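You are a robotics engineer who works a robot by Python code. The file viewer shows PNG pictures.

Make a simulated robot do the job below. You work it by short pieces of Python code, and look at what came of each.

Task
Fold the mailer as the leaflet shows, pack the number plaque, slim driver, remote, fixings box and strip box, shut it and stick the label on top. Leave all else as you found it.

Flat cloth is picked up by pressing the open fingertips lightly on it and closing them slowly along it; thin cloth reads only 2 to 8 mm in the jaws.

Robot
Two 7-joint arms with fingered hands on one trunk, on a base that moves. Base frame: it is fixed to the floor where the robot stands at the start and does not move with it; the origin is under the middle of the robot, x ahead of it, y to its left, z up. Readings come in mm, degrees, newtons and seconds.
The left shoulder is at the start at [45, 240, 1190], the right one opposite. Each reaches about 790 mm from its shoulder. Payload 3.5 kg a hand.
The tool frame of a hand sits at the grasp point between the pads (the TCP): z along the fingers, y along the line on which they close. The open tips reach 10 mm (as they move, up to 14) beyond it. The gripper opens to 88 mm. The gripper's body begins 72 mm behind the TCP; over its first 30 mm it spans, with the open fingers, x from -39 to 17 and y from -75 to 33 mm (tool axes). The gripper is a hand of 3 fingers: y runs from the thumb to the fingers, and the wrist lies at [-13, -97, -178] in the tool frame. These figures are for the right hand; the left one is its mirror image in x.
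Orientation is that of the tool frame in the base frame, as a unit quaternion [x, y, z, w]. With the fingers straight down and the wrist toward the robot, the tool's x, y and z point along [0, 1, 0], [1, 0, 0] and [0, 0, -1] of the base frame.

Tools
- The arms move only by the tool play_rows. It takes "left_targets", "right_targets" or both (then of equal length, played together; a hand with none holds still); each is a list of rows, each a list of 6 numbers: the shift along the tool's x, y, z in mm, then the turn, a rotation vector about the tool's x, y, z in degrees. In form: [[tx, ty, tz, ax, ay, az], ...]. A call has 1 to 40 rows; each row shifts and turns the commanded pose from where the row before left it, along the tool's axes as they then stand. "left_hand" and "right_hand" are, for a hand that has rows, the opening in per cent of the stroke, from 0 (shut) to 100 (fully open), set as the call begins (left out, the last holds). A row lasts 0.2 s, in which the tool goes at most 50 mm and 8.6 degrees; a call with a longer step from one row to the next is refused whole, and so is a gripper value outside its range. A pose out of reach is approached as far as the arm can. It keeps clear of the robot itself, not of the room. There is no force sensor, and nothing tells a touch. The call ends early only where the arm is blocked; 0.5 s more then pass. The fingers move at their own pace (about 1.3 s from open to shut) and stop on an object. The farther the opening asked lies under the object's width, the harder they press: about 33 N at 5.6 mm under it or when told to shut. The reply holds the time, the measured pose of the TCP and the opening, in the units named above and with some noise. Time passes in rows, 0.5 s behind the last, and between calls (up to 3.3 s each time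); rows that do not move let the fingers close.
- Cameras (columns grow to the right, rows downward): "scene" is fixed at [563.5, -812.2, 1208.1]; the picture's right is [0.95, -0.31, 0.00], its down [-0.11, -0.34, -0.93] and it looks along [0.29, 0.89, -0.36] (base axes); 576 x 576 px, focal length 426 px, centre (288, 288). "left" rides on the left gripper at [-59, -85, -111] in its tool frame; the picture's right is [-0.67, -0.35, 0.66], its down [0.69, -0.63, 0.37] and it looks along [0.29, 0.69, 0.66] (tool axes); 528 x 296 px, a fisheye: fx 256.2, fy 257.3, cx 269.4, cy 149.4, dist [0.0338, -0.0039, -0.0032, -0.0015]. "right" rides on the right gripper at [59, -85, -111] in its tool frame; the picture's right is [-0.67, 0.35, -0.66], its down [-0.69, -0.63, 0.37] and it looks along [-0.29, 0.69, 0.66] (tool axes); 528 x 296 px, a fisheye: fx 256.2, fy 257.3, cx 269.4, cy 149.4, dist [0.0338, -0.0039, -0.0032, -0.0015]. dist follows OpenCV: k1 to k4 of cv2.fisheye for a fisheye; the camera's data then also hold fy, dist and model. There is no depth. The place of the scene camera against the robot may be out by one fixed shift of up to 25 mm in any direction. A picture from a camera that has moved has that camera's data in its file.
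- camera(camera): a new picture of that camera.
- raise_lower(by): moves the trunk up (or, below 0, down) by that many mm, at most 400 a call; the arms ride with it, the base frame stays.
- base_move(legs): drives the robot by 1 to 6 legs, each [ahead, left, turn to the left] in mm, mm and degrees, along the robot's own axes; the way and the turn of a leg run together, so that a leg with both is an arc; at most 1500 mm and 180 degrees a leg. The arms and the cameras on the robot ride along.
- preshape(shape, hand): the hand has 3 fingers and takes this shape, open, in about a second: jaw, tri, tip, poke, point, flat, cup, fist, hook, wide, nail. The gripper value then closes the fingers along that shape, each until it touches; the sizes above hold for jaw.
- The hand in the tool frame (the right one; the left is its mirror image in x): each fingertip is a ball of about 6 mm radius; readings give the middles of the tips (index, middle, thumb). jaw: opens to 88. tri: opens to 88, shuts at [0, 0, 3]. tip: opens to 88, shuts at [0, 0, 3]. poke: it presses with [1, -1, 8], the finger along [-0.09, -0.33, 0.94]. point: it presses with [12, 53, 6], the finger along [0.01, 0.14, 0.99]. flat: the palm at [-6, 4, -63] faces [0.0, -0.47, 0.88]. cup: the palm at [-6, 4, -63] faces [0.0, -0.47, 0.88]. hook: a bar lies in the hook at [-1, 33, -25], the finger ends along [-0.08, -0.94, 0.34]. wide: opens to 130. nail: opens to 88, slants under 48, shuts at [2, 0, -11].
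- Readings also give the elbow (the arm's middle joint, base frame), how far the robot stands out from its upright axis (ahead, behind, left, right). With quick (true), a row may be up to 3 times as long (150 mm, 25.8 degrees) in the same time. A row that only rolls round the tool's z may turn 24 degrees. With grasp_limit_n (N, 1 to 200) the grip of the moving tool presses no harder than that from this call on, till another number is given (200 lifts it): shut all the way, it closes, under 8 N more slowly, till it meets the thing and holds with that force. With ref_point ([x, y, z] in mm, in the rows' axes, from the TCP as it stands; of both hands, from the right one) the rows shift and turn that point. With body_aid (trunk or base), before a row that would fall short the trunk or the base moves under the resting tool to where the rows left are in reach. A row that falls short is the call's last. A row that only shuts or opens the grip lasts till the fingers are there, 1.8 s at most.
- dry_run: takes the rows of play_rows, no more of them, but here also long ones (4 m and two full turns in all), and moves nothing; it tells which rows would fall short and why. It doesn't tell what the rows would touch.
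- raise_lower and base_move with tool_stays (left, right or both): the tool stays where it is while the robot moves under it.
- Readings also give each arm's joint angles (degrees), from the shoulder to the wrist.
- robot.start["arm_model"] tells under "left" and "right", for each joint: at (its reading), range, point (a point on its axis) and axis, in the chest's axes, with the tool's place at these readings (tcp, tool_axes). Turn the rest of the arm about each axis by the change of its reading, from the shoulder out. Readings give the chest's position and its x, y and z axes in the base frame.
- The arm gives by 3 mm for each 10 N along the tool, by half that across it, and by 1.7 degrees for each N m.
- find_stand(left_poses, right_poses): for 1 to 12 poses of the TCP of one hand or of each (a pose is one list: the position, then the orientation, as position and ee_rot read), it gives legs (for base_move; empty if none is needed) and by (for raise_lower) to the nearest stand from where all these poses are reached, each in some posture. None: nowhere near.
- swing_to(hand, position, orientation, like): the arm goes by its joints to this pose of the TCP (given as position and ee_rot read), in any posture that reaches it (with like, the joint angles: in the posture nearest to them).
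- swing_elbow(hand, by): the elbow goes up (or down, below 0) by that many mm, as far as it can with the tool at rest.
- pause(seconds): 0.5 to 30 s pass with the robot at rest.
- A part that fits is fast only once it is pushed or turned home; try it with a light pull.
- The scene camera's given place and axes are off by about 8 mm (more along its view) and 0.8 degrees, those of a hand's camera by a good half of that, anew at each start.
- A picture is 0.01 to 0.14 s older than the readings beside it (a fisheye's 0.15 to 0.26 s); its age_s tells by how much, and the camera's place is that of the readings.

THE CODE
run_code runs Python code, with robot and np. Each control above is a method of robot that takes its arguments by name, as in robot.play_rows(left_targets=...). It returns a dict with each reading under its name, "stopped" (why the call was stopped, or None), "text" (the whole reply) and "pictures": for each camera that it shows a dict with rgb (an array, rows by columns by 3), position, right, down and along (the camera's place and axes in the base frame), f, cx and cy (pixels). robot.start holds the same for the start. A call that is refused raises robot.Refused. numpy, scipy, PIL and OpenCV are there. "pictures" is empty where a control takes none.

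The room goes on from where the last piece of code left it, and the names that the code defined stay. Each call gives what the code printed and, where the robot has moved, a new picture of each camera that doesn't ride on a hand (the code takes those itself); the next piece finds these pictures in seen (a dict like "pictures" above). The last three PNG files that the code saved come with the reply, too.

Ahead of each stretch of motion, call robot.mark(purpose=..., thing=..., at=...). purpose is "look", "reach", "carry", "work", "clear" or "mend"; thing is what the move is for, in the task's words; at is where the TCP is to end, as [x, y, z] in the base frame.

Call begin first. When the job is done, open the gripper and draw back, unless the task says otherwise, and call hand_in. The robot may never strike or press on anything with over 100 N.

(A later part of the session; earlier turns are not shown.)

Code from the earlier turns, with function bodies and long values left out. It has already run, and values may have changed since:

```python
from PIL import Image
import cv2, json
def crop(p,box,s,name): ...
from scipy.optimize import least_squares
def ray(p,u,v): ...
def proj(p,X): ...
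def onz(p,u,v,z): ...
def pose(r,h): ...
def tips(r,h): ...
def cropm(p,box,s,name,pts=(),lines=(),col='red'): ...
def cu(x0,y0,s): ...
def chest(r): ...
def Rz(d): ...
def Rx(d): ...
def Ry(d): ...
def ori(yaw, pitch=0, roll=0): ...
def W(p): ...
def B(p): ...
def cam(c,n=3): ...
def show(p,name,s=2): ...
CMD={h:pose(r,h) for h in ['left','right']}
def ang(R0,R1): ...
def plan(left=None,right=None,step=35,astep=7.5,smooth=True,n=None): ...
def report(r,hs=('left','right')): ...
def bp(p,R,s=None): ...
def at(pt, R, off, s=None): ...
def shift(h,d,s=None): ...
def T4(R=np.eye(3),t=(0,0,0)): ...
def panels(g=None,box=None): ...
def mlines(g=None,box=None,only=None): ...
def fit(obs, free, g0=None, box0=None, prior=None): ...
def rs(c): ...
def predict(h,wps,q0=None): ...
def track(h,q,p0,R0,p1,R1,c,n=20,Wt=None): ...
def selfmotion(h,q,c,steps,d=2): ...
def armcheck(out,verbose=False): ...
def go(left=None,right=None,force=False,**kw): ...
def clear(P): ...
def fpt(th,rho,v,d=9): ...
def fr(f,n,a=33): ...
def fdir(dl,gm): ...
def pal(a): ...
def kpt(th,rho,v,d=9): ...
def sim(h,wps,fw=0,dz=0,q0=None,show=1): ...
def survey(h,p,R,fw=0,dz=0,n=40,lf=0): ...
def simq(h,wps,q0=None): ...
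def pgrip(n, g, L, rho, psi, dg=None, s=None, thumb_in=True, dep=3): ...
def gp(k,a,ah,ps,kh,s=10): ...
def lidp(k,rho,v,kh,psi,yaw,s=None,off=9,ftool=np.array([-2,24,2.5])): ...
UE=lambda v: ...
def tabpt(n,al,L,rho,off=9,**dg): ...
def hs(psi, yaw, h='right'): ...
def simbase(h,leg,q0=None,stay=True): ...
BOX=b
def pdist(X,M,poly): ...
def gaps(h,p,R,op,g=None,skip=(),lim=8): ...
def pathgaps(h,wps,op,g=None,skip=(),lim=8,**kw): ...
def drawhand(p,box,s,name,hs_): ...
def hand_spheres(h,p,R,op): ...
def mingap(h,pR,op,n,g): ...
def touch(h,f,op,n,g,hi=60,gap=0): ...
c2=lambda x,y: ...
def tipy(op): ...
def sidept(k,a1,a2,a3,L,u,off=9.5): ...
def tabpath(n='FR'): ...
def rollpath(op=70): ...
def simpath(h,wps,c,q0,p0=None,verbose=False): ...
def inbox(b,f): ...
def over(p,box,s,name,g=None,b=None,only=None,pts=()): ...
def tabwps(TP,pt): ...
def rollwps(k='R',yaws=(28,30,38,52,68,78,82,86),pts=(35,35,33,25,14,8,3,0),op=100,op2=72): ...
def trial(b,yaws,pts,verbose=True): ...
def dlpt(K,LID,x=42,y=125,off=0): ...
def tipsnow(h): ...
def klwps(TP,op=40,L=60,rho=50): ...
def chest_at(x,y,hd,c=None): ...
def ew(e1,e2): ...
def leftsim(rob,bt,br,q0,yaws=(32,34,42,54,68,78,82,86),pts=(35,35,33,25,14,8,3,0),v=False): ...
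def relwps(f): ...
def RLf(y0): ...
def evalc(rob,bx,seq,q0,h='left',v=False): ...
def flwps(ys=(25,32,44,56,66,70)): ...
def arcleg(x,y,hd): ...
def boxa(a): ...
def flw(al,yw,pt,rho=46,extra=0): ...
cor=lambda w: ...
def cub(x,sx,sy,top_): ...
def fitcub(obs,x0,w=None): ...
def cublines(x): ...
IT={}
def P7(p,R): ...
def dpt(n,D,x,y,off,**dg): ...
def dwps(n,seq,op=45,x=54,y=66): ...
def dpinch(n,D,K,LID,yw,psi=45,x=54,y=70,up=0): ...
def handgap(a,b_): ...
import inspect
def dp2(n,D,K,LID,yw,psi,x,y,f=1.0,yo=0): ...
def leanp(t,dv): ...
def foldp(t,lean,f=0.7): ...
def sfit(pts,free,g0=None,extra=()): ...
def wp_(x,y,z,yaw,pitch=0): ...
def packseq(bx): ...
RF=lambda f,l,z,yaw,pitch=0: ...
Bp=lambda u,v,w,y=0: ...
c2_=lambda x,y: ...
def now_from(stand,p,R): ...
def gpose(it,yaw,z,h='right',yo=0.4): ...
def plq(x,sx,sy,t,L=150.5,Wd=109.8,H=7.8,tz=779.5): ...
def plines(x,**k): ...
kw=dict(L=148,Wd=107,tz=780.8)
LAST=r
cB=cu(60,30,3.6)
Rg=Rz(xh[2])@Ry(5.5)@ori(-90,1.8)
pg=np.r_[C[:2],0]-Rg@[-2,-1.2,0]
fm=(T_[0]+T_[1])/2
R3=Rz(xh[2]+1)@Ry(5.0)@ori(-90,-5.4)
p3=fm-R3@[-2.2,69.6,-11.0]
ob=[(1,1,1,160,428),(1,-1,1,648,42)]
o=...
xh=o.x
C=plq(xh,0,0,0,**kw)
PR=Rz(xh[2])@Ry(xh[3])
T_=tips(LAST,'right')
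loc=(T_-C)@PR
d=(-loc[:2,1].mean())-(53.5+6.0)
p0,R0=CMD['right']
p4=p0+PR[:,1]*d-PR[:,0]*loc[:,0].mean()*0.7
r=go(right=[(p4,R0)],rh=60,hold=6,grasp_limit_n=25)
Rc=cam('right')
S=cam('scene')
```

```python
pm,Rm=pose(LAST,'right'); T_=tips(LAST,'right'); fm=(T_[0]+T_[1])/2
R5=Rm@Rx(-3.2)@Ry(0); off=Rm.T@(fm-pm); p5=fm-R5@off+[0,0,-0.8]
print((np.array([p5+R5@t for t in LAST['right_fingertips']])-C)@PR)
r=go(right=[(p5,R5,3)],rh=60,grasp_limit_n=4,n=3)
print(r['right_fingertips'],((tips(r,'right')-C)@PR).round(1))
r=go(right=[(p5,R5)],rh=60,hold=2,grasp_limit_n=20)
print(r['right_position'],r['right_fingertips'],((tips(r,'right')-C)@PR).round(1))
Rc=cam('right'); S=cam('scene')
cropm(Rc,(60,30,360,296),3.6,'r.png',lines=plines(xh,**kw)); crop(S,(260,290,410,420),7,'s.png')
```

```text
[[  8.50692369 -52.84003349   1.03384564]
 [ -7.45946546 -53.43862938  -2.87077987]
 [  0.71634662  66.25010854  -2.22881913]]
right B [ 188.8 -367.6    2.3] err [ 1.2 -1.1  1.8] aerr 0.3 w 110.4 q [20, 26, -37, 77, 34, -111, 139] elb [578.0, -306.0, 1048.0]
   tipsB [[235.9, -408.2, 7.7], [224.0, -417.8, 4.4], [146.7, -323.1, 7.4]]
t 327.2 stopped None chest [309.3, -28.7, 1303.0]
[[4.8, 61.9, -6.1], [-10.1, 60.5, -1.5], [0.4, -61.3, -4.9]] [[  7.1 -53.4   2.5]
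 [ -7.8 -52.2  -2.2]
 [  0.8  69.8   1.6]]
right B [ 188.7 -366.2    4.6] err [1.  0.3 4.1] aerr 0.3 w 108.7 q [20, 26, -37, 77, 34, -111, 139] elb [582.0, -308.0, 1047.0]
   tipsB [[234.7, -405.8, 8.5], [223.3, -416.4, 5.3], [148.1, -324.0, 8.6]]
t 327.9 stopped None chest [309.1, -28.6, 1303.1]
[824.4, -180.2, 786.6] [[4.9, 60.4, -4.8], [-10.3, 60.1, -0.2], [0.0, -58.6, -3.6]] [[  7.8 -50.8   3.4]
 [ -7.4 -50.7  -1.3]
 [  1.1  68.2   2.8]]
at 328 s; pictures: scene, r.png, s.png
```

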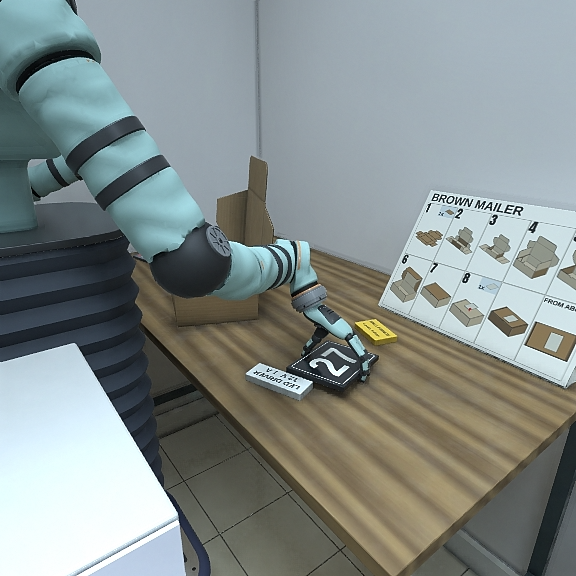

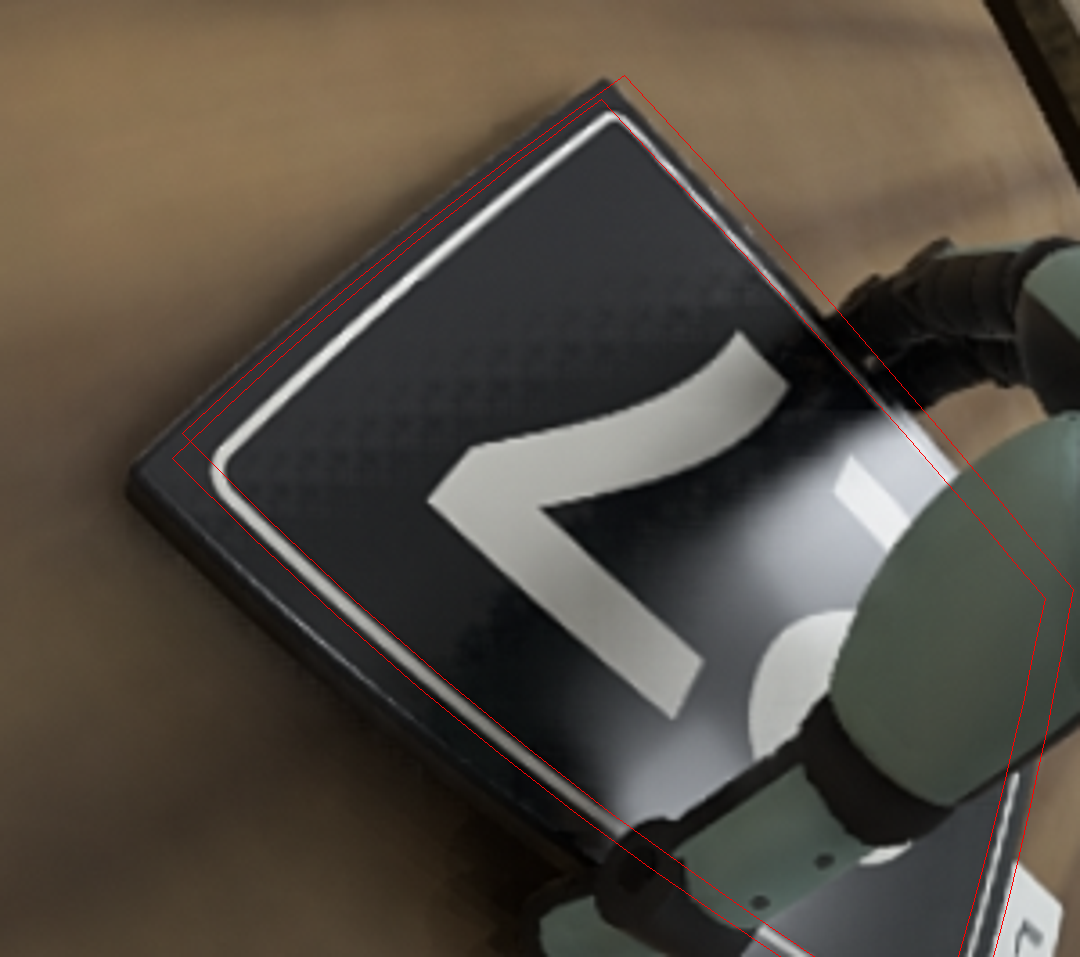

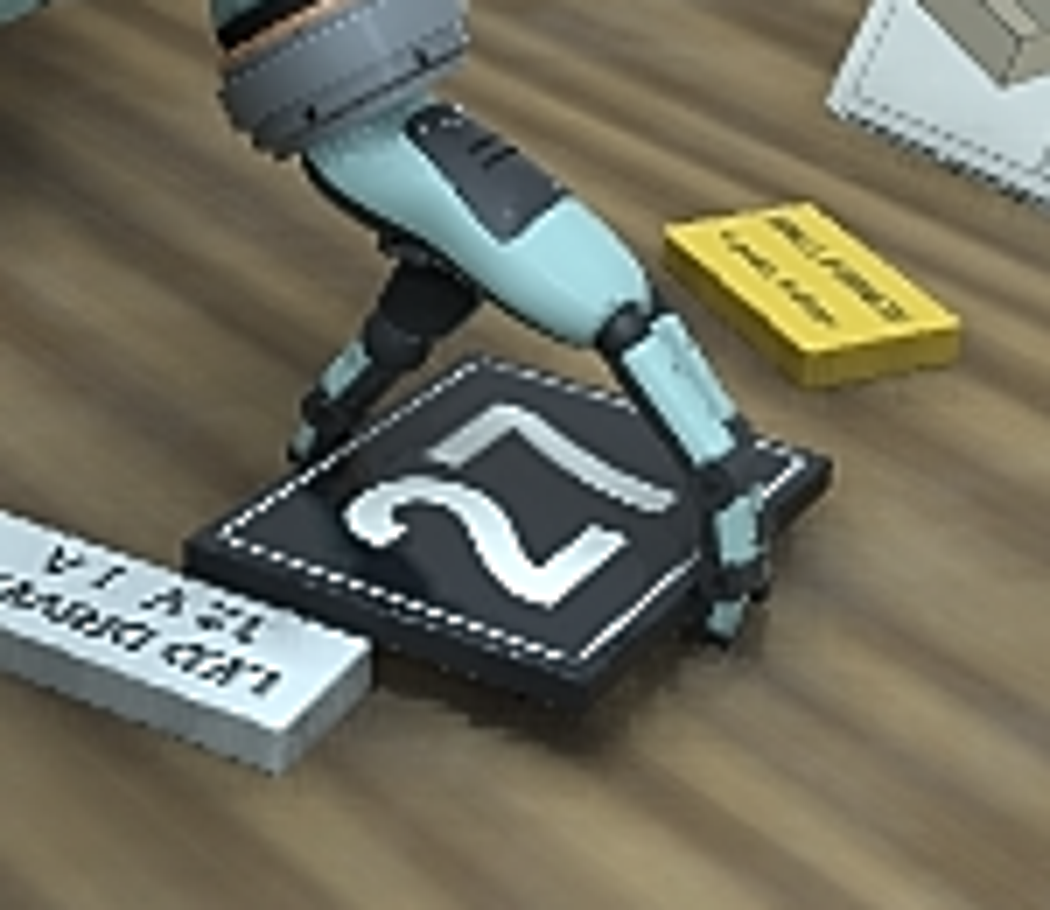

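```python
def plaque_in_hand(pic,uv):
    # height of the plaque's two far top corners in the tool frame from their known spacing
    p,R=pose(LAST,'right'); return [ (R.T@ray(pic,*q)[1] if isinstance(ray(pic,*q),tuple) else R.T@ray(pic,*q)) for q in uv]
RcG=Rc
robot.mark(purpose='carry',thing='number plaque',at=[float(x) for x in W([0,0,5])])
r=go(right=[(p5+[0,0,24],R5,8)]); print(r['right_fingertips'])
R2c=cam('right',1); S=cam('scene',1)
crop(S,(260,280,410,410),7,'s.png')
Image.fromarray(np.vstack([RcG['rgb'][:,60:360],R2c['rgb'][:,60:360]])).resize((600,1184),Image.BICUBIC).save('r.png')
```

```text
right B [ 188.  -367.6   23.5] err [ 0.4 -1.2 -1. ] aerr 0.3 w 107.3 q [19, 27, -35, 82, 37, -116, 140] elb [578.0, -315.0, 1050.0]
   tipsB [[233.5, -407.2, 27.0], [222.8, -416.6, 24.0], [147.0, -324.4, 27.8]]
t 329.0 stopped None chest [311.4, -30.5, 1303.4]
[[4.6, 60.0, -4.5], [-9.3, 59.3, -0.2], [0.4, -59.6, -3.8]]
at 329 s; pictures: scene, s.png, r.png
```

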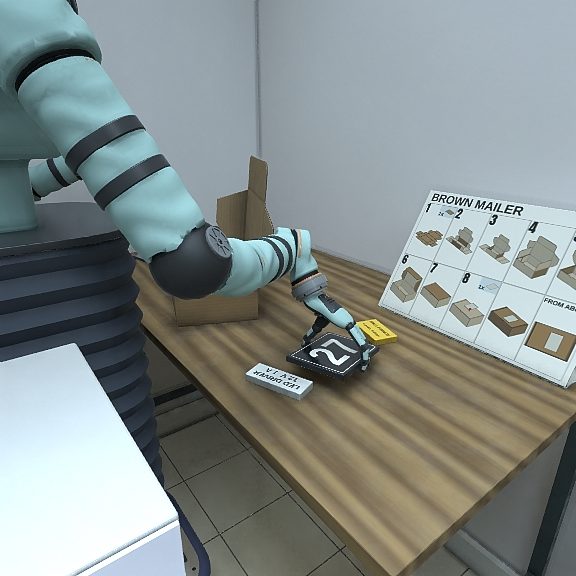

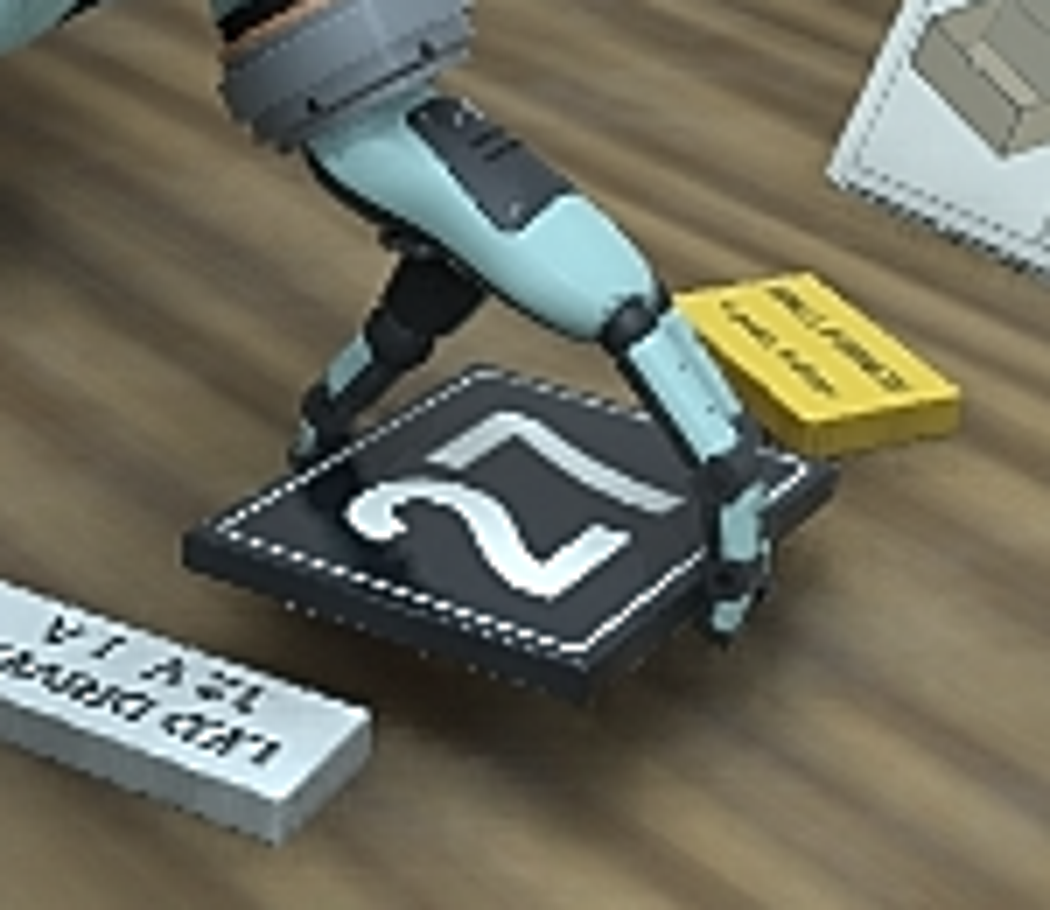

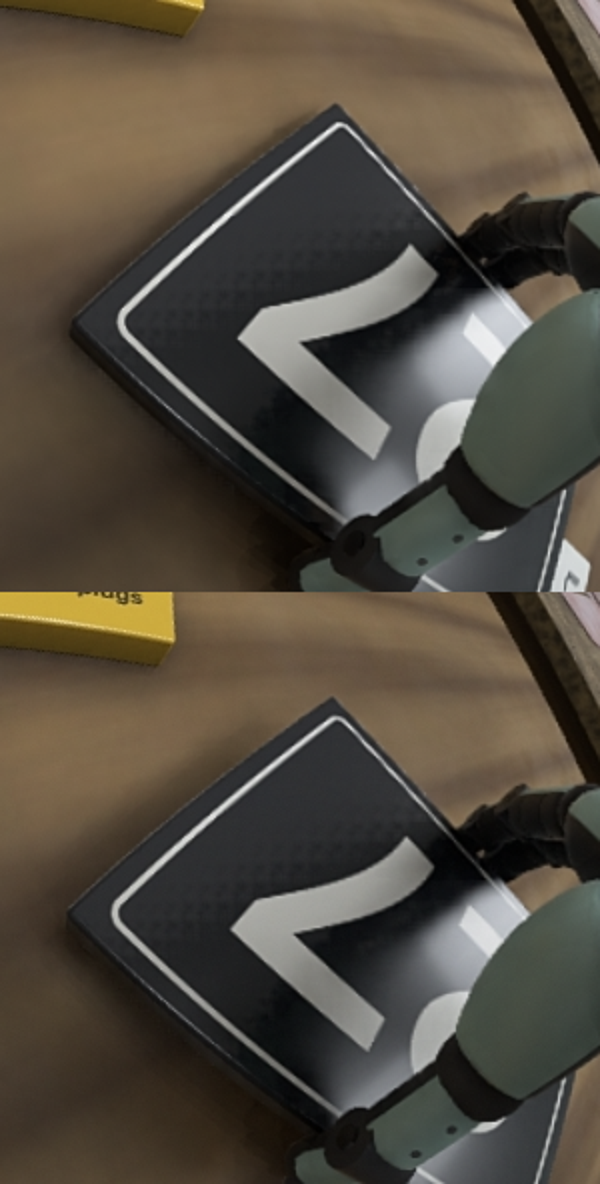

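```python
a=BOX['a']; pm,Rm=pose(LAST,'right')
Rrel=(Rz(xh[2])@Ry(5.8)).T@CMD['right'][1]      # hand in the plaque's frame
HP=lambda yaw: Rz(yaw+90)@Rrel               # level plaque, hand heading about yaw
print(HP(0).round(3).T)
ws=[(np.array([770,-140,845.]),HP(-36)),(W([-5,-235,112]),HP(a-8)),(W([0,-120,114]),HP(a)),(W([3,-10,105]),HP(a)),(W([3,0,40]),HP(a)),(W([3,0,7]),HP(a),12)]
pathgaps('right',ws,125,lim=12); simpath('right',ws,chest(LAST),LAST['right_joint angles'],None,True)
go(right=ws,step=32,dry=True)
```

```text
[[-0.02   1.     0.012]
 [ 1.     0.02  -0.006]
 [-0.007  0.012 -1.   ]]
38 [ 3.  0. 18.] ['base:middle3 9', 'table:middle3 11']
39 [3. 0. 7.] ['base:middle3 -2', 'table:middle3 0']
   [  12.   32.  -41.  104.   34. -117.  137.] [ 547. -349. 1046.] [125. 312. 819.] 0.0
   [   8.   21.  -56.  121.   29. -134.  134.] [ 504. -307. 1018.] [ 86. 293. 709.] 0.0
   [  22.    7.  -59.  103.   31. -129.  130.] [ 545. -210. 1026.] [ 86. 299. 619.] 0.0
   [  37.   -8.  -61.   73.   30. -118.  131.] [ 562. -105. 1068.] [147. 392. 520.] 0.0
   [  40.  -12.  -68.   55.   26. -100.  131.] [ 559.  -84. 1080.] [243. 491. 511.] 0.1
   [ 42. -15. -72.  43.  24. -89. 131.] [ 550.  -69. 1086.] [263. 489. 510.] 0.1
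right: cab 83/283 wall 750/510 elbow zmin 1016 wrist zmin 967 end elb [ 551.  -69. 1086.] q [ 42. -15. -72.  44.  24. -90. 131.] e 0.3
DRY 20 every row is in reach
right fingertips at the last pose, as now bent (base frame): [[731.0, 201.0, 793.0], [729.0, 187.0, 788.0], [612.0, 205.0, 793.0]]
at 329 s; pictures: scene
```

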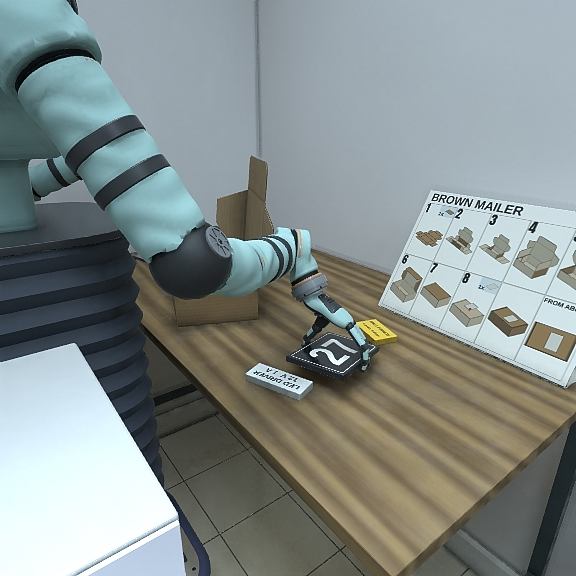

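```python
r=robot.swing_elbow(hand='right',by=60); LAST=r; report(r,['right']); print(r['right_fingertips'])
R3c=cam('right',1)
Image.fromarray(np.vstack([R2c['rgb'][:,60:360],R3c['rgb'][:,60:360]])).resize((600,1184),Image.BICUBIC).save('r.png')
def shift_px(A,Bq,pts,w=14):
    o=[]
    for x,y in pts:
        t=cv2.cvtColor(A['rgb'],cv2.COLOR_RGB2GRAY)[y-w:y+w,x-w:x+w]; s=cv2.cvtColor(Bq['rgb'],cv2.COLOR_RGB2GRAY)[y-w-10:y+w+10,x-w-10:x+w+10]
        m=cv2.matchTemplate(cv2.resize(s,None,fx=4,fy=4,interpolation=cv2.INTER_CUBIC),cv2.resize(t,None,fx=4,fy=4,interpolation=cv2.INTER_CUBIC),cv2.TM_CCOEFF_NORMED); l=cv2.minMaxLoc(m); o.append((l[3][0]/4-10,l[3][1]/4-10,round(l[1],2)))
    return o
PP=[(122,160),(182,165),(268,133),(246,220)]
print(shift_px(R2c,R3c,PP), shift_px(RcG,R2c,PP))
simpath('right',ws,chest(LAST),LAST['right_joint angles'],None,True)
```

```text
right B [ 188.4 -367.5   23.1] err [ 0.7 -1.  -1.4] aerr 0.4 w 107.2 q [32, 39, -61, 83, 56, -112, 157] elb [638.0, -340.0, 1103.0]
   tipsB [[233.9, -407.1, 26.9], [222.6, -416.8, 23.6], [148.1, -324.9, 27.6]]
t 329.9 stopped None chest [312.1, -29.4, 1303.1]
[[4.6, 60.0, -4.5], [-9.9, 59.2, 0.1], [0.4, -58.7, -4.3]]
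[(-0.25, 1.0, 0.99), (-0.5, 0.75, 1.0), (-0.5, 0.25, 1.0), (-0.25, 0.25, 1.0)] [(-3.0, -0.25, 1.0), (-3.25, -0.25, 1.0), (-2.0, 0.0, 1.0), (-3.0, -0.25, 0.99)]
   [  28.   45.  -65.  105.   50. -116.  158.] [ 626. -366. 1108.] [217. 312. 819.] 0.0
   [  25.   30.  -72.  122.   52. -142.  162.] [ 596. -311. 1059.] [176. 293. 709.] 0.0
   [  38.   15.  -74.  104.   53. -133.  153.] [ 625. -208. 1072.] [176. 299. 619.] 0.0
   [  50.   -3.  -75.   74.   50. -118.  146.] [ 615.  -99. 1106.] [233. 392. 520.] 0.0
   [ 50.  -9. -83.  56.  43. -99. 141.] [ 593.  -75. 1106.] [296. 491. 510.] 0.1
   [ 50. -13. -87.  44.  40. -89. 139.] [ 574.  -61. 1104.] [299. 489. 510.] 0.1
at 330 s; pictures: scene, r.png
```

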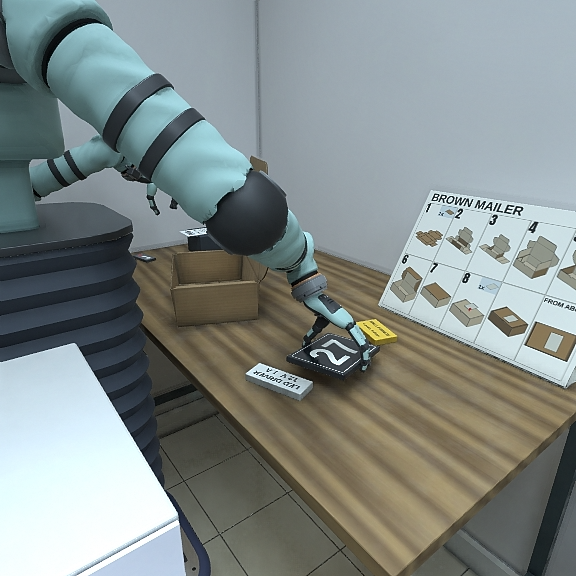

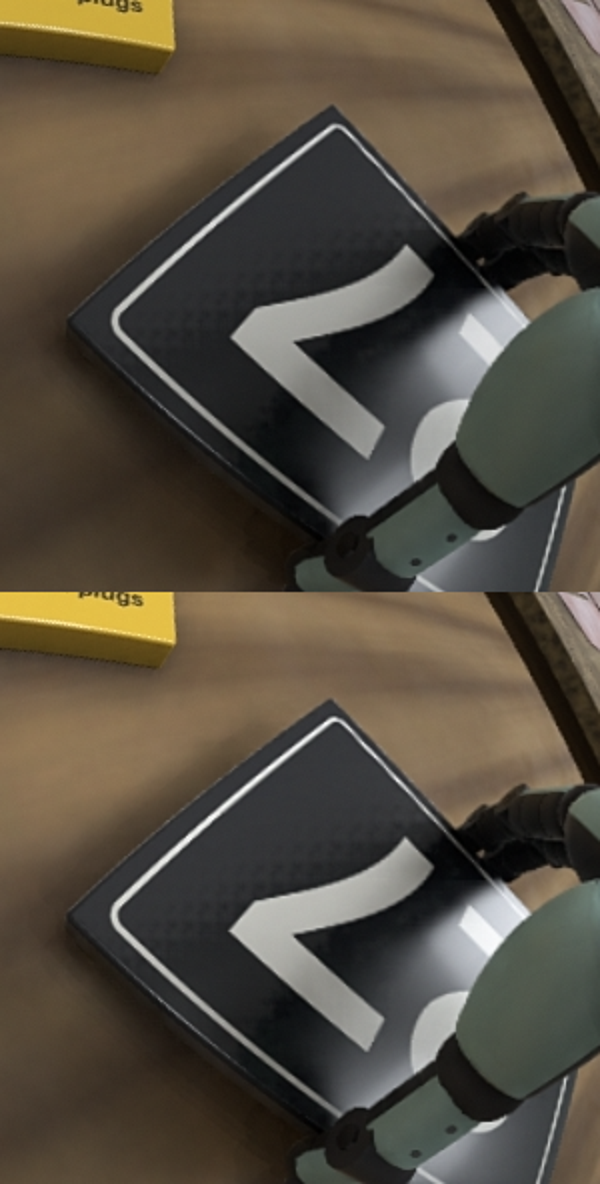

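```python
robot.mark(purpose='carry',thing='number plaque',at=[float(x) for x in W([3,0,7])])
r=go(right=ws[:5],step=32); print(r['right_fingertips'])
R4c=cam('right',1); print(shift_px(R3c,R4c,PP))
if r['right_gripper_width']>100:
    r=go(right=[(W([3,0,16]),HP(a),12),(W([3,0,6.5]),HP(a),5)]); print(r['right_fingertips'])
Rc=cam('right'); S=cam('scene')
over(Rc,(0,0,528,296),2,'r.png'); over(S,(100,140,320,340),5,'s.png')
```

```text
right B [ 1.8  1.2 40.8] err [-1.2  1.2  0.8] aerr 0.2 w 107.7 q [52, -9, -85, 56, 46, -99, 143] elb [597.0, -73.0, 1114.0]
   tipsB [[62.4, 7.0, 46.3], [62.9, -7.8, 41.1], [-55.6, 0.5, 44.4]]
t 333.8 stopped None chest [309.9, -26.2, 1303.8]
[[4.8, 60.6, -6.0], [-10.1, 60.9, -1.0], [0.3, -57.4, -3.1]]
[(0.0, 4.0, 0.99), (-2.25, 2.25, 0.99), (-1.25, 0.0, 0.98), (-1.75, -1.0, 0.97)]
right B [2.8 2.2 6.3] err [-0.2  2.2 -0.2] aerr 0.2 w 108.3 q [51, -13, -88, 45, 42, -89, 140] elb [576.0, -59.0, 1106.0]
   tipsB [[63.4, 8.0, 11.9], [63.9, -6.8, 6.7], [-54.2, 2.2, 9.8]]
t 335.0 stopped None chest [309.5, -28.4, 1303.4]
[[4.8, 60.6, -6.0], [-10.1, 60.9, -1.0], [1.0, -57.0, -3.1]]
at 335 s; pictures: scene, r.png, s.png
```

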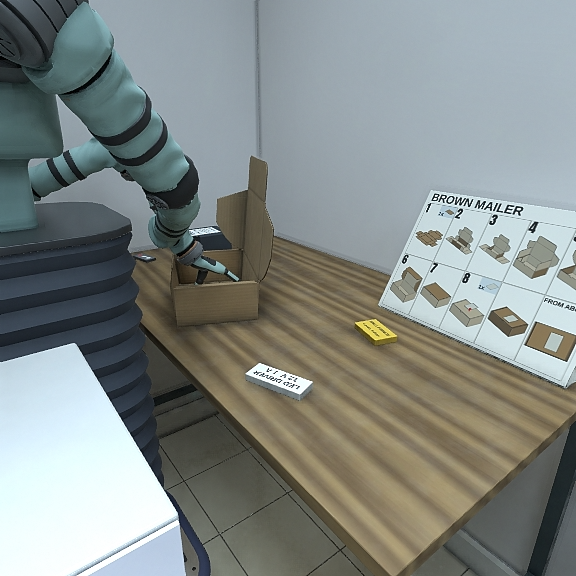

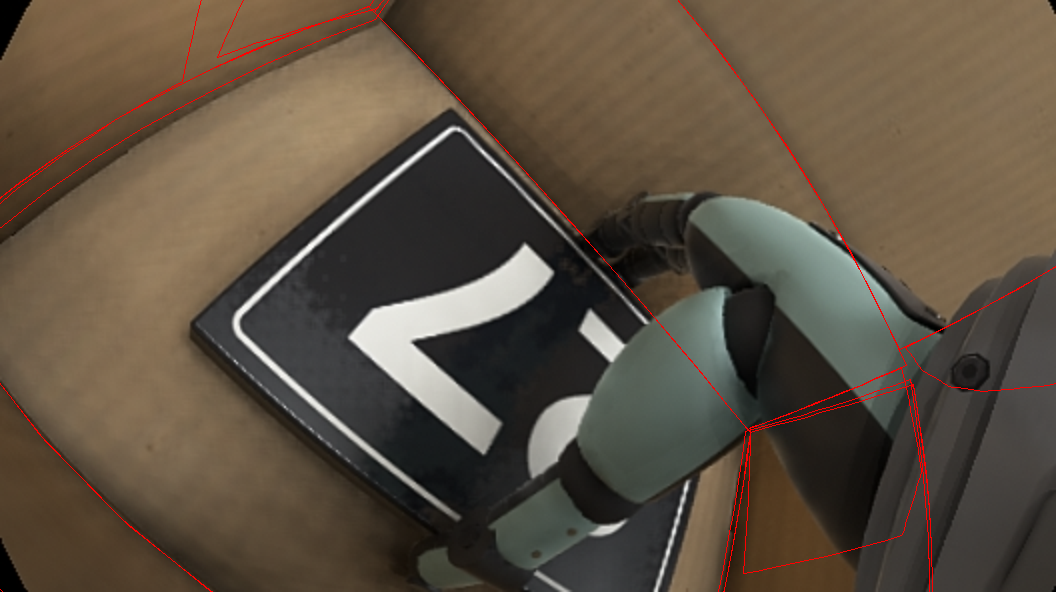

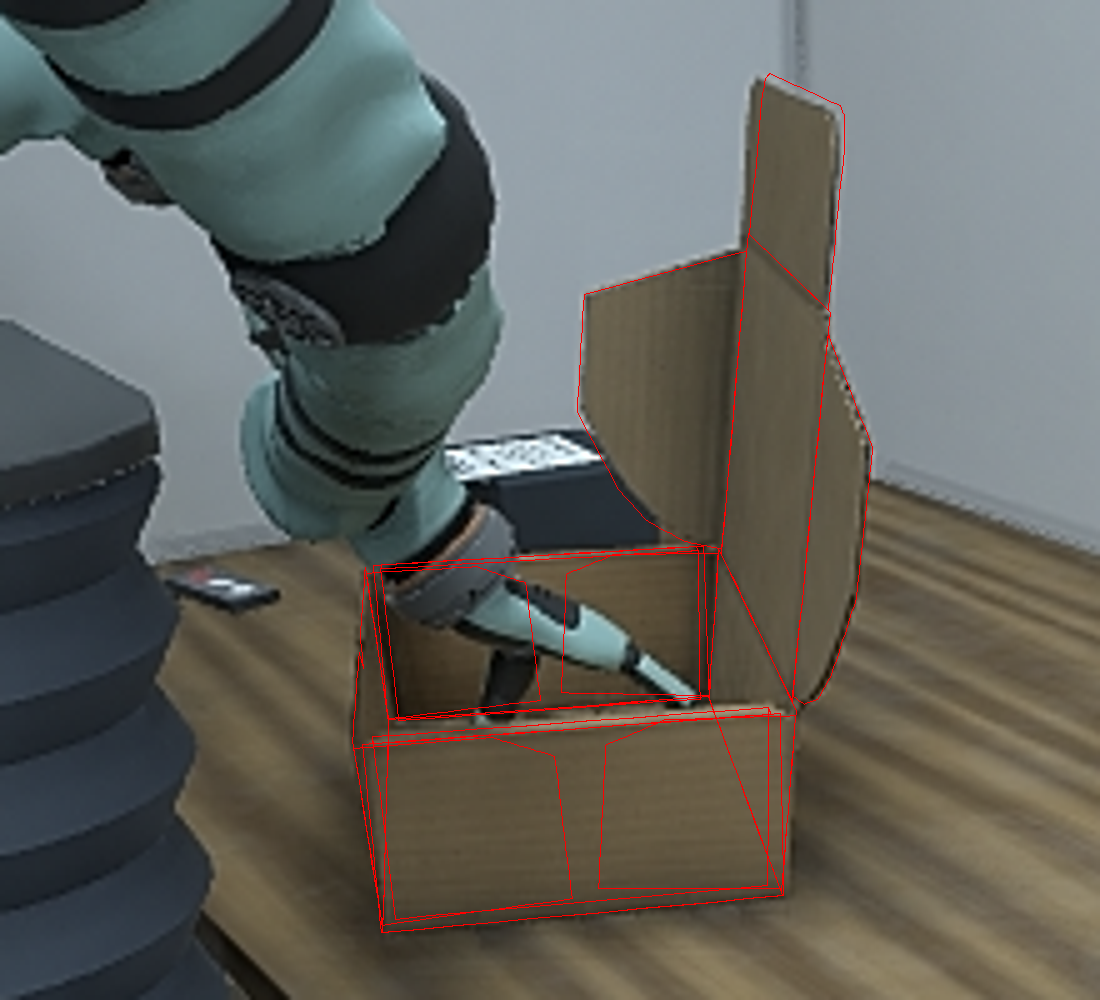

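```python
p0,R0=CMD['right']
robot.mark(purpose='clear',thing='number plaque',at=[float(x) for x in W([3,0,70])])
r=go(right=[(p0+[0,0,-2],R0,1),(p0+[0,0,4],R0,4),(W([3,0,70]),R0,25)],rh=92,grasp_limit_n=200)
RcP=cam('right'); show(RcP,'r.png',2)
dr=IT['driver']; rm=IT['remote']
hd=gpose(dr,dr[2]+90,860); hl=gpose(rm,rm[2]+90,870,'left')
wr=[(W([0,-25,112]),ori(a)),(W([-5,-180,120]),ori(10)),hd]
wl=[((CMD['left'][0]+hl[0])/2+[0,0,10],ori(31,4)),hl]
pathgaps('right',wr,90,lim=12); go(left=wl,right=wr,dry=True)
```

```text
right B [ 4.2 -0.3 68.7] err [ 1.2 -0.3 -1.3] aerr 0.2 w 119.8 q [56, -5, -85, 64, 53, -105, 147] elb [619.0, -75.0, 1126.0]
   tipsB [[70.1, 6.1, 76.6], [70.9, -9.7, 75.0], [-61.4, -1.3, 77.6]]
t 337.0 stopped None chest [311.3, -28.9, 1302.9]
left: cab 676/661 wall 168/102 elbow zmin 1042 wrist zmin 1048 end elb [ 180.  418. 1102.] q [ -8.  48.   6.  86.  59. -54.  21.] e 0.0
right: cab 295/216 wall 778/510 elbow zmin 1116 wrist zmin 1030 end elb [ 663. -437. 1272.] q [  56.   74. -117.  119.  -10.  -42.  122.] e 0.1
DRY 13 every row is in reach
left fingertips at the last pose, as now bent (base frame): [[532.0, 623.0, 867.0], [523.0, 636.0, 867.0], [485.0, 600.0, 869.0]]
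right fingertips at the last pose, as now bent (base frame): [[765.0, -152.0, 868.0], [774.0, -164.0, 867.0], [667.0, -241.0, 869.0]]
at 337 s; pictures: scene, r.png
```

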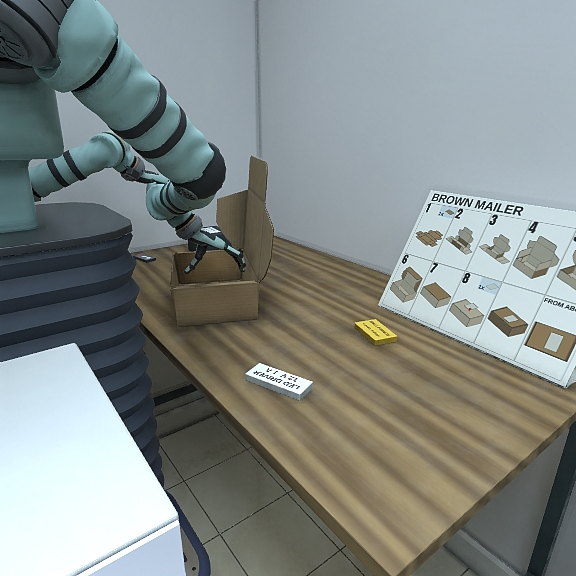

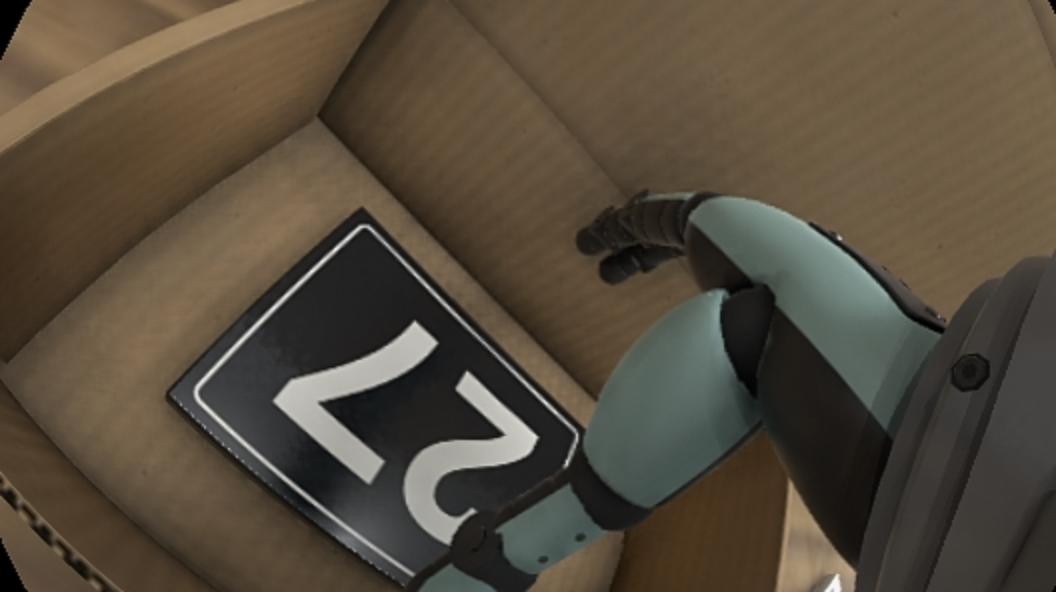

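```python
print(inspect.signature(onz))
for q in [(363,208),(167,395)]: print(B(onz(RcP,*c2_(*q),791.1)).round(1))
robot.mark(purpose='reach',thing='slim driver (right hand) and remote (left hand)',at=[float(x) for x in hd[0]])
r=robot.preshape(shape='nail',hand='left'); LAST=r
r=go(left=wl,right=wr,rh=50,lh=52,step=40,astep=8)
print(r['left_fingertips'],r['right_fingertips'])
Rc=cam('right'); Lc=cam('left')
cropm(Rc,(60,60,360,296),3.6,'r.png',lines=cublines(np.r_[IT['driver'],780.5])); cropm(Lc,(170,60,470,296),3.6,'l.png',lines=cublines(np.r_[IT['remote'],780.5]))
```

```text
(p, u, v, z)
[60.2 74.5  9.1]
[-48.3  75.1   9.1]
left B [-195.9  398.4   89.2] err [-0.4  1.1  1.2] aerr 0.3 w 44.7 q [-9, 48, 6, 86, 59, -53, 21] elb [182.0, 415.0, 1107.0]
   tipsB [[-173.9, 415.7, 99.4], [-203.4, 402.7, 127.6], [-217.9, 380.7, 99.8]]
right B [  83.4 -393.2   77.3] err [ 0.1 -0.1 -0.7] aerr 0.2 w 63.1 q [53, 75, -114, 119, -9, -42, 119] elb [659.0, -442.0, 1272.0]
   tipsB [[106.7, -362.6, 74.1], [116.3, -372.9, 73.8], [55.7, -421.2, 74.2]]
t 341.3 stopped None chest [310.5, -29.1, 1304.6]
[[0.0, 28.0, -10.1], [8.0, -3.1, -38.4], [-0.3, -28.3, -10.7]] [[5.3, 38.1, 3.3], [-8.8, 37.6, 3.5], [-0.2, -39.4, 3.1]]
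at 341 s; pictures: scene, r.png, l.png
```

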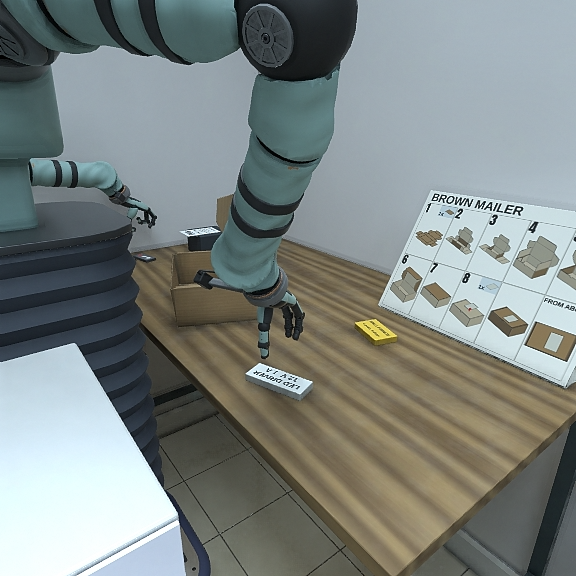

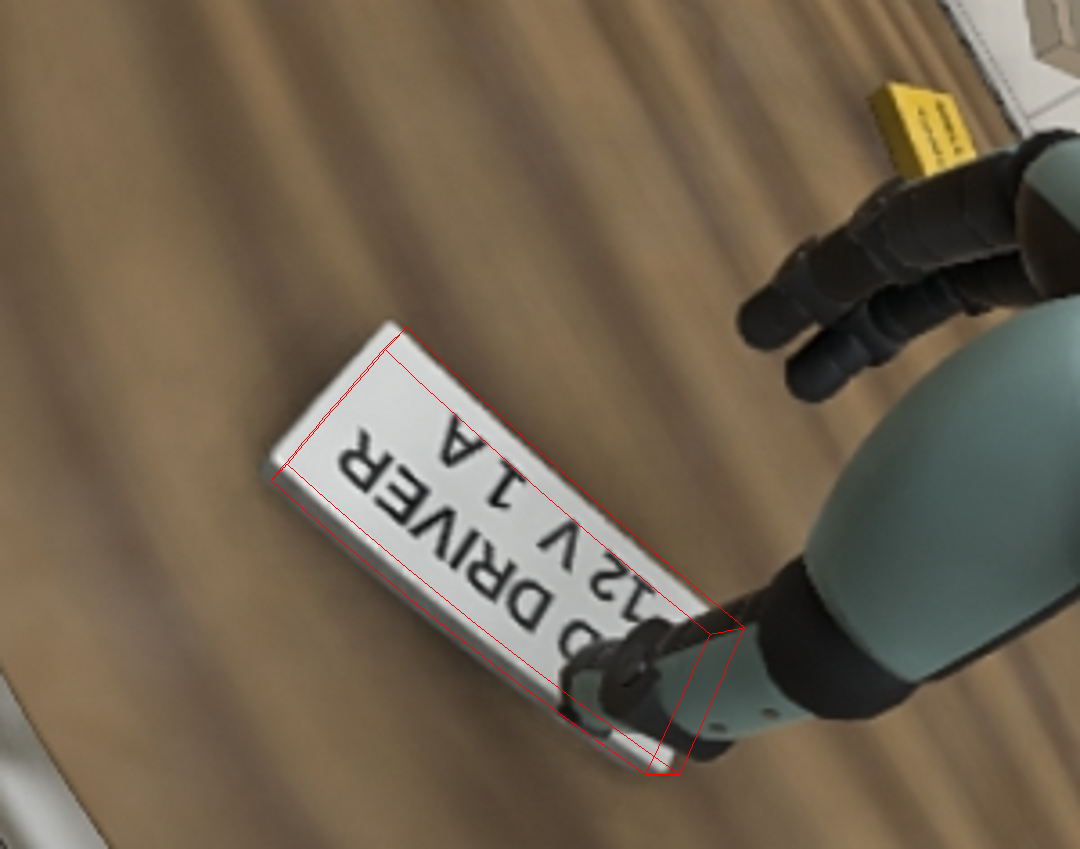

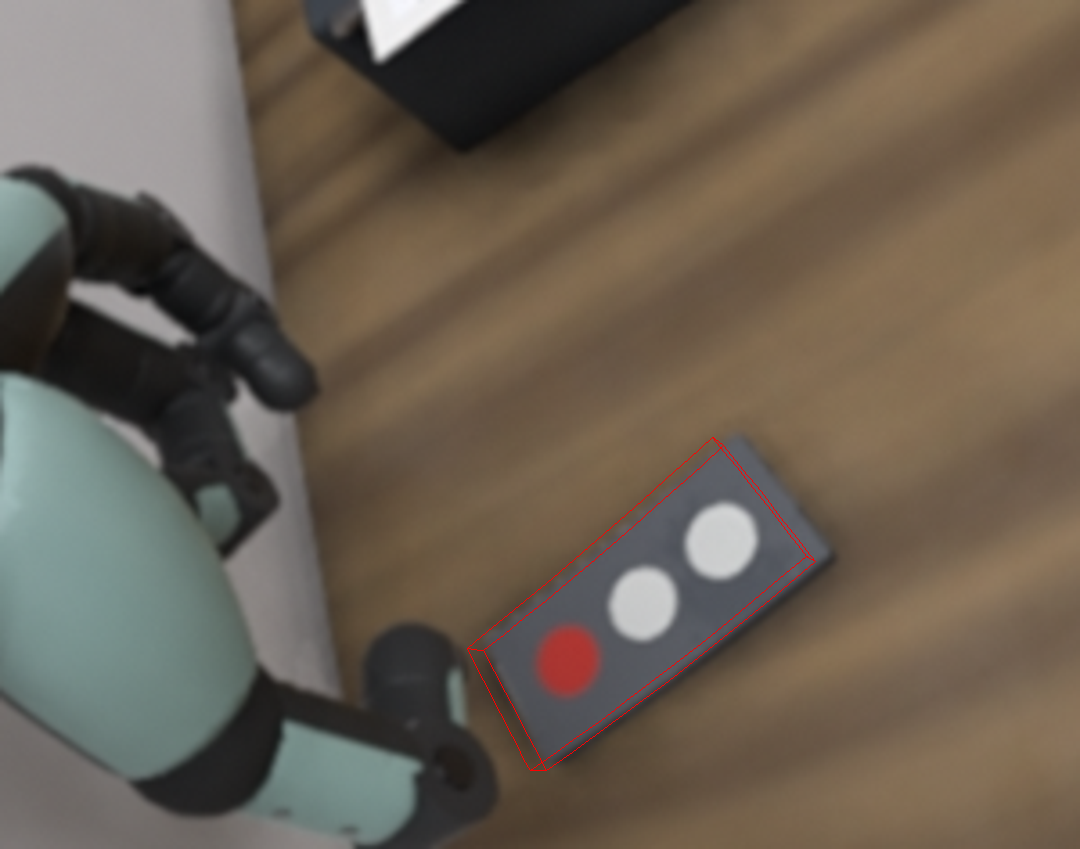

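```python
cB=cu(60,60,3.6); cL=cu(170,60,3.6)
xd=fitcub([(Rc,-1,1,1,*cB(391,319)),(Rc,-1,-1,1,*cB(269,458)),(Rc,1,-1,1,*cB(667,772))],list(IT['driver'])+[780.5],[1e-3,1e-3,1e-3,.3,.3,2,2])
xr=fitcub([(Lc,1,1,1,*cL(739,433)),(Lc,1,-1,1,*cL(831,548)),(Lc,-1,1,1,*cL(483,647)),(Lc,-1,-1,1,*cL(543,765))],list(IT['remote'])+[780.5],[1e-3,1e-3,1e-3,.1,.1,2,2])
LcR1=Lc
gd=gpose(xd,xd[2]+90,790.0,yo=-0.3)
R_=ori(xr[2]+90); gl=(np.r_[xr[:2],805.],R_)
robot.mark(purpose='reach',thing='slim driver',at=[float(x) for x in gd[0]])
r=go(right=[(gd[0]+[0,0,18],gd[1],26),gd+(9,)],left=[gl+(16,)])
print([t.round(1) for t in tips(r,'right')])
Lc=cam('left')
r=go(right=[gd],rh=10,hold=3,grasp_limit_n=15)
print(r['right_fingertips'],[t.round(1) for t in tips(r,'right')])
Rc=cam('right'); S=cam('scene')
cropm(Rc,(60,60,360,296),3.6,'r.png',lines=cublines(xd)); cropm(Lc,(170,60,470,296),3.6,'l.png',lines=cublines(xr)); crop(S,(220,310,340,420),8,'s.png')
```

```text
[715.3, -197.4, -49.8, 109.1, 41.9, 13.5, 780.5] res [-0.0, 0.0, 0.0, -0.0, -0.0, -0.0]
[505.7, 609.5, -57.6, 80.2, 33.5, 7.4, 780.5] res [0.2, -0.2, -0.3, 0.1, 0.1, -0.0, 0.0, 0.2]
left B [-193.   394.5   24.3] err [2.2 0.6 1.3] aerr 0.1 w 44.7 q [-5, 43, 1, 74, 57, -43, 11] elb [200.0, 407.0, 1085.0]
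   tipsB [[-170.7, 411.5, 34.4], [-200.4, 399.1, 62.7], [-215.4, 377.2, 35.0]]
right B [  79.8 -391.1    8.9] err [-0.6 -0.1  0.9] aerr 0.3 w 63.5 q [44, 66, -110, 106, -17, -40, 125] elb [654.0, -424.0, 1209.0]
   tipsB [[103.1, -360.4, 5.7], [113.2, -370.1, 5.7], [51.9, -418.5, 6.4]]
t 343.4 stopped None chest [310.7, -30.2, 1303.4]
[array([ 739.5, -167.3,  787.7]), array([ 748.9, -177.7,  787.7]), array([ 683.7, -220.8,  788.4])]
right B [  79.9 -391.2    8.8] err [-0.5 -0.2  0.8] aerr 0.3 w 35.5 q [44, 66, -110, 106, -17, -40, 125] elb [654.0, -424.0, 1209.0]
   tipsB [[92.8, -371.3, 6.0], [102.9, -382.0, 6.0], [61.4, -410.0, 7.3]]
t 344.8 stopped None chest [310.8, -30.2, 1303.4]
[[5.0, 23.2, 2.9], [-9.7, 22.7, 2.8], [-0.2, -26.4, 1.4]] [array([ 728.4, -177.2,  788. ]), array([ 737.5, -188.8,  788. ]), array([ 693.8, -213.2,  789.3])]
at 345 s; pictures: scene, r.png, l.png, s.png
```

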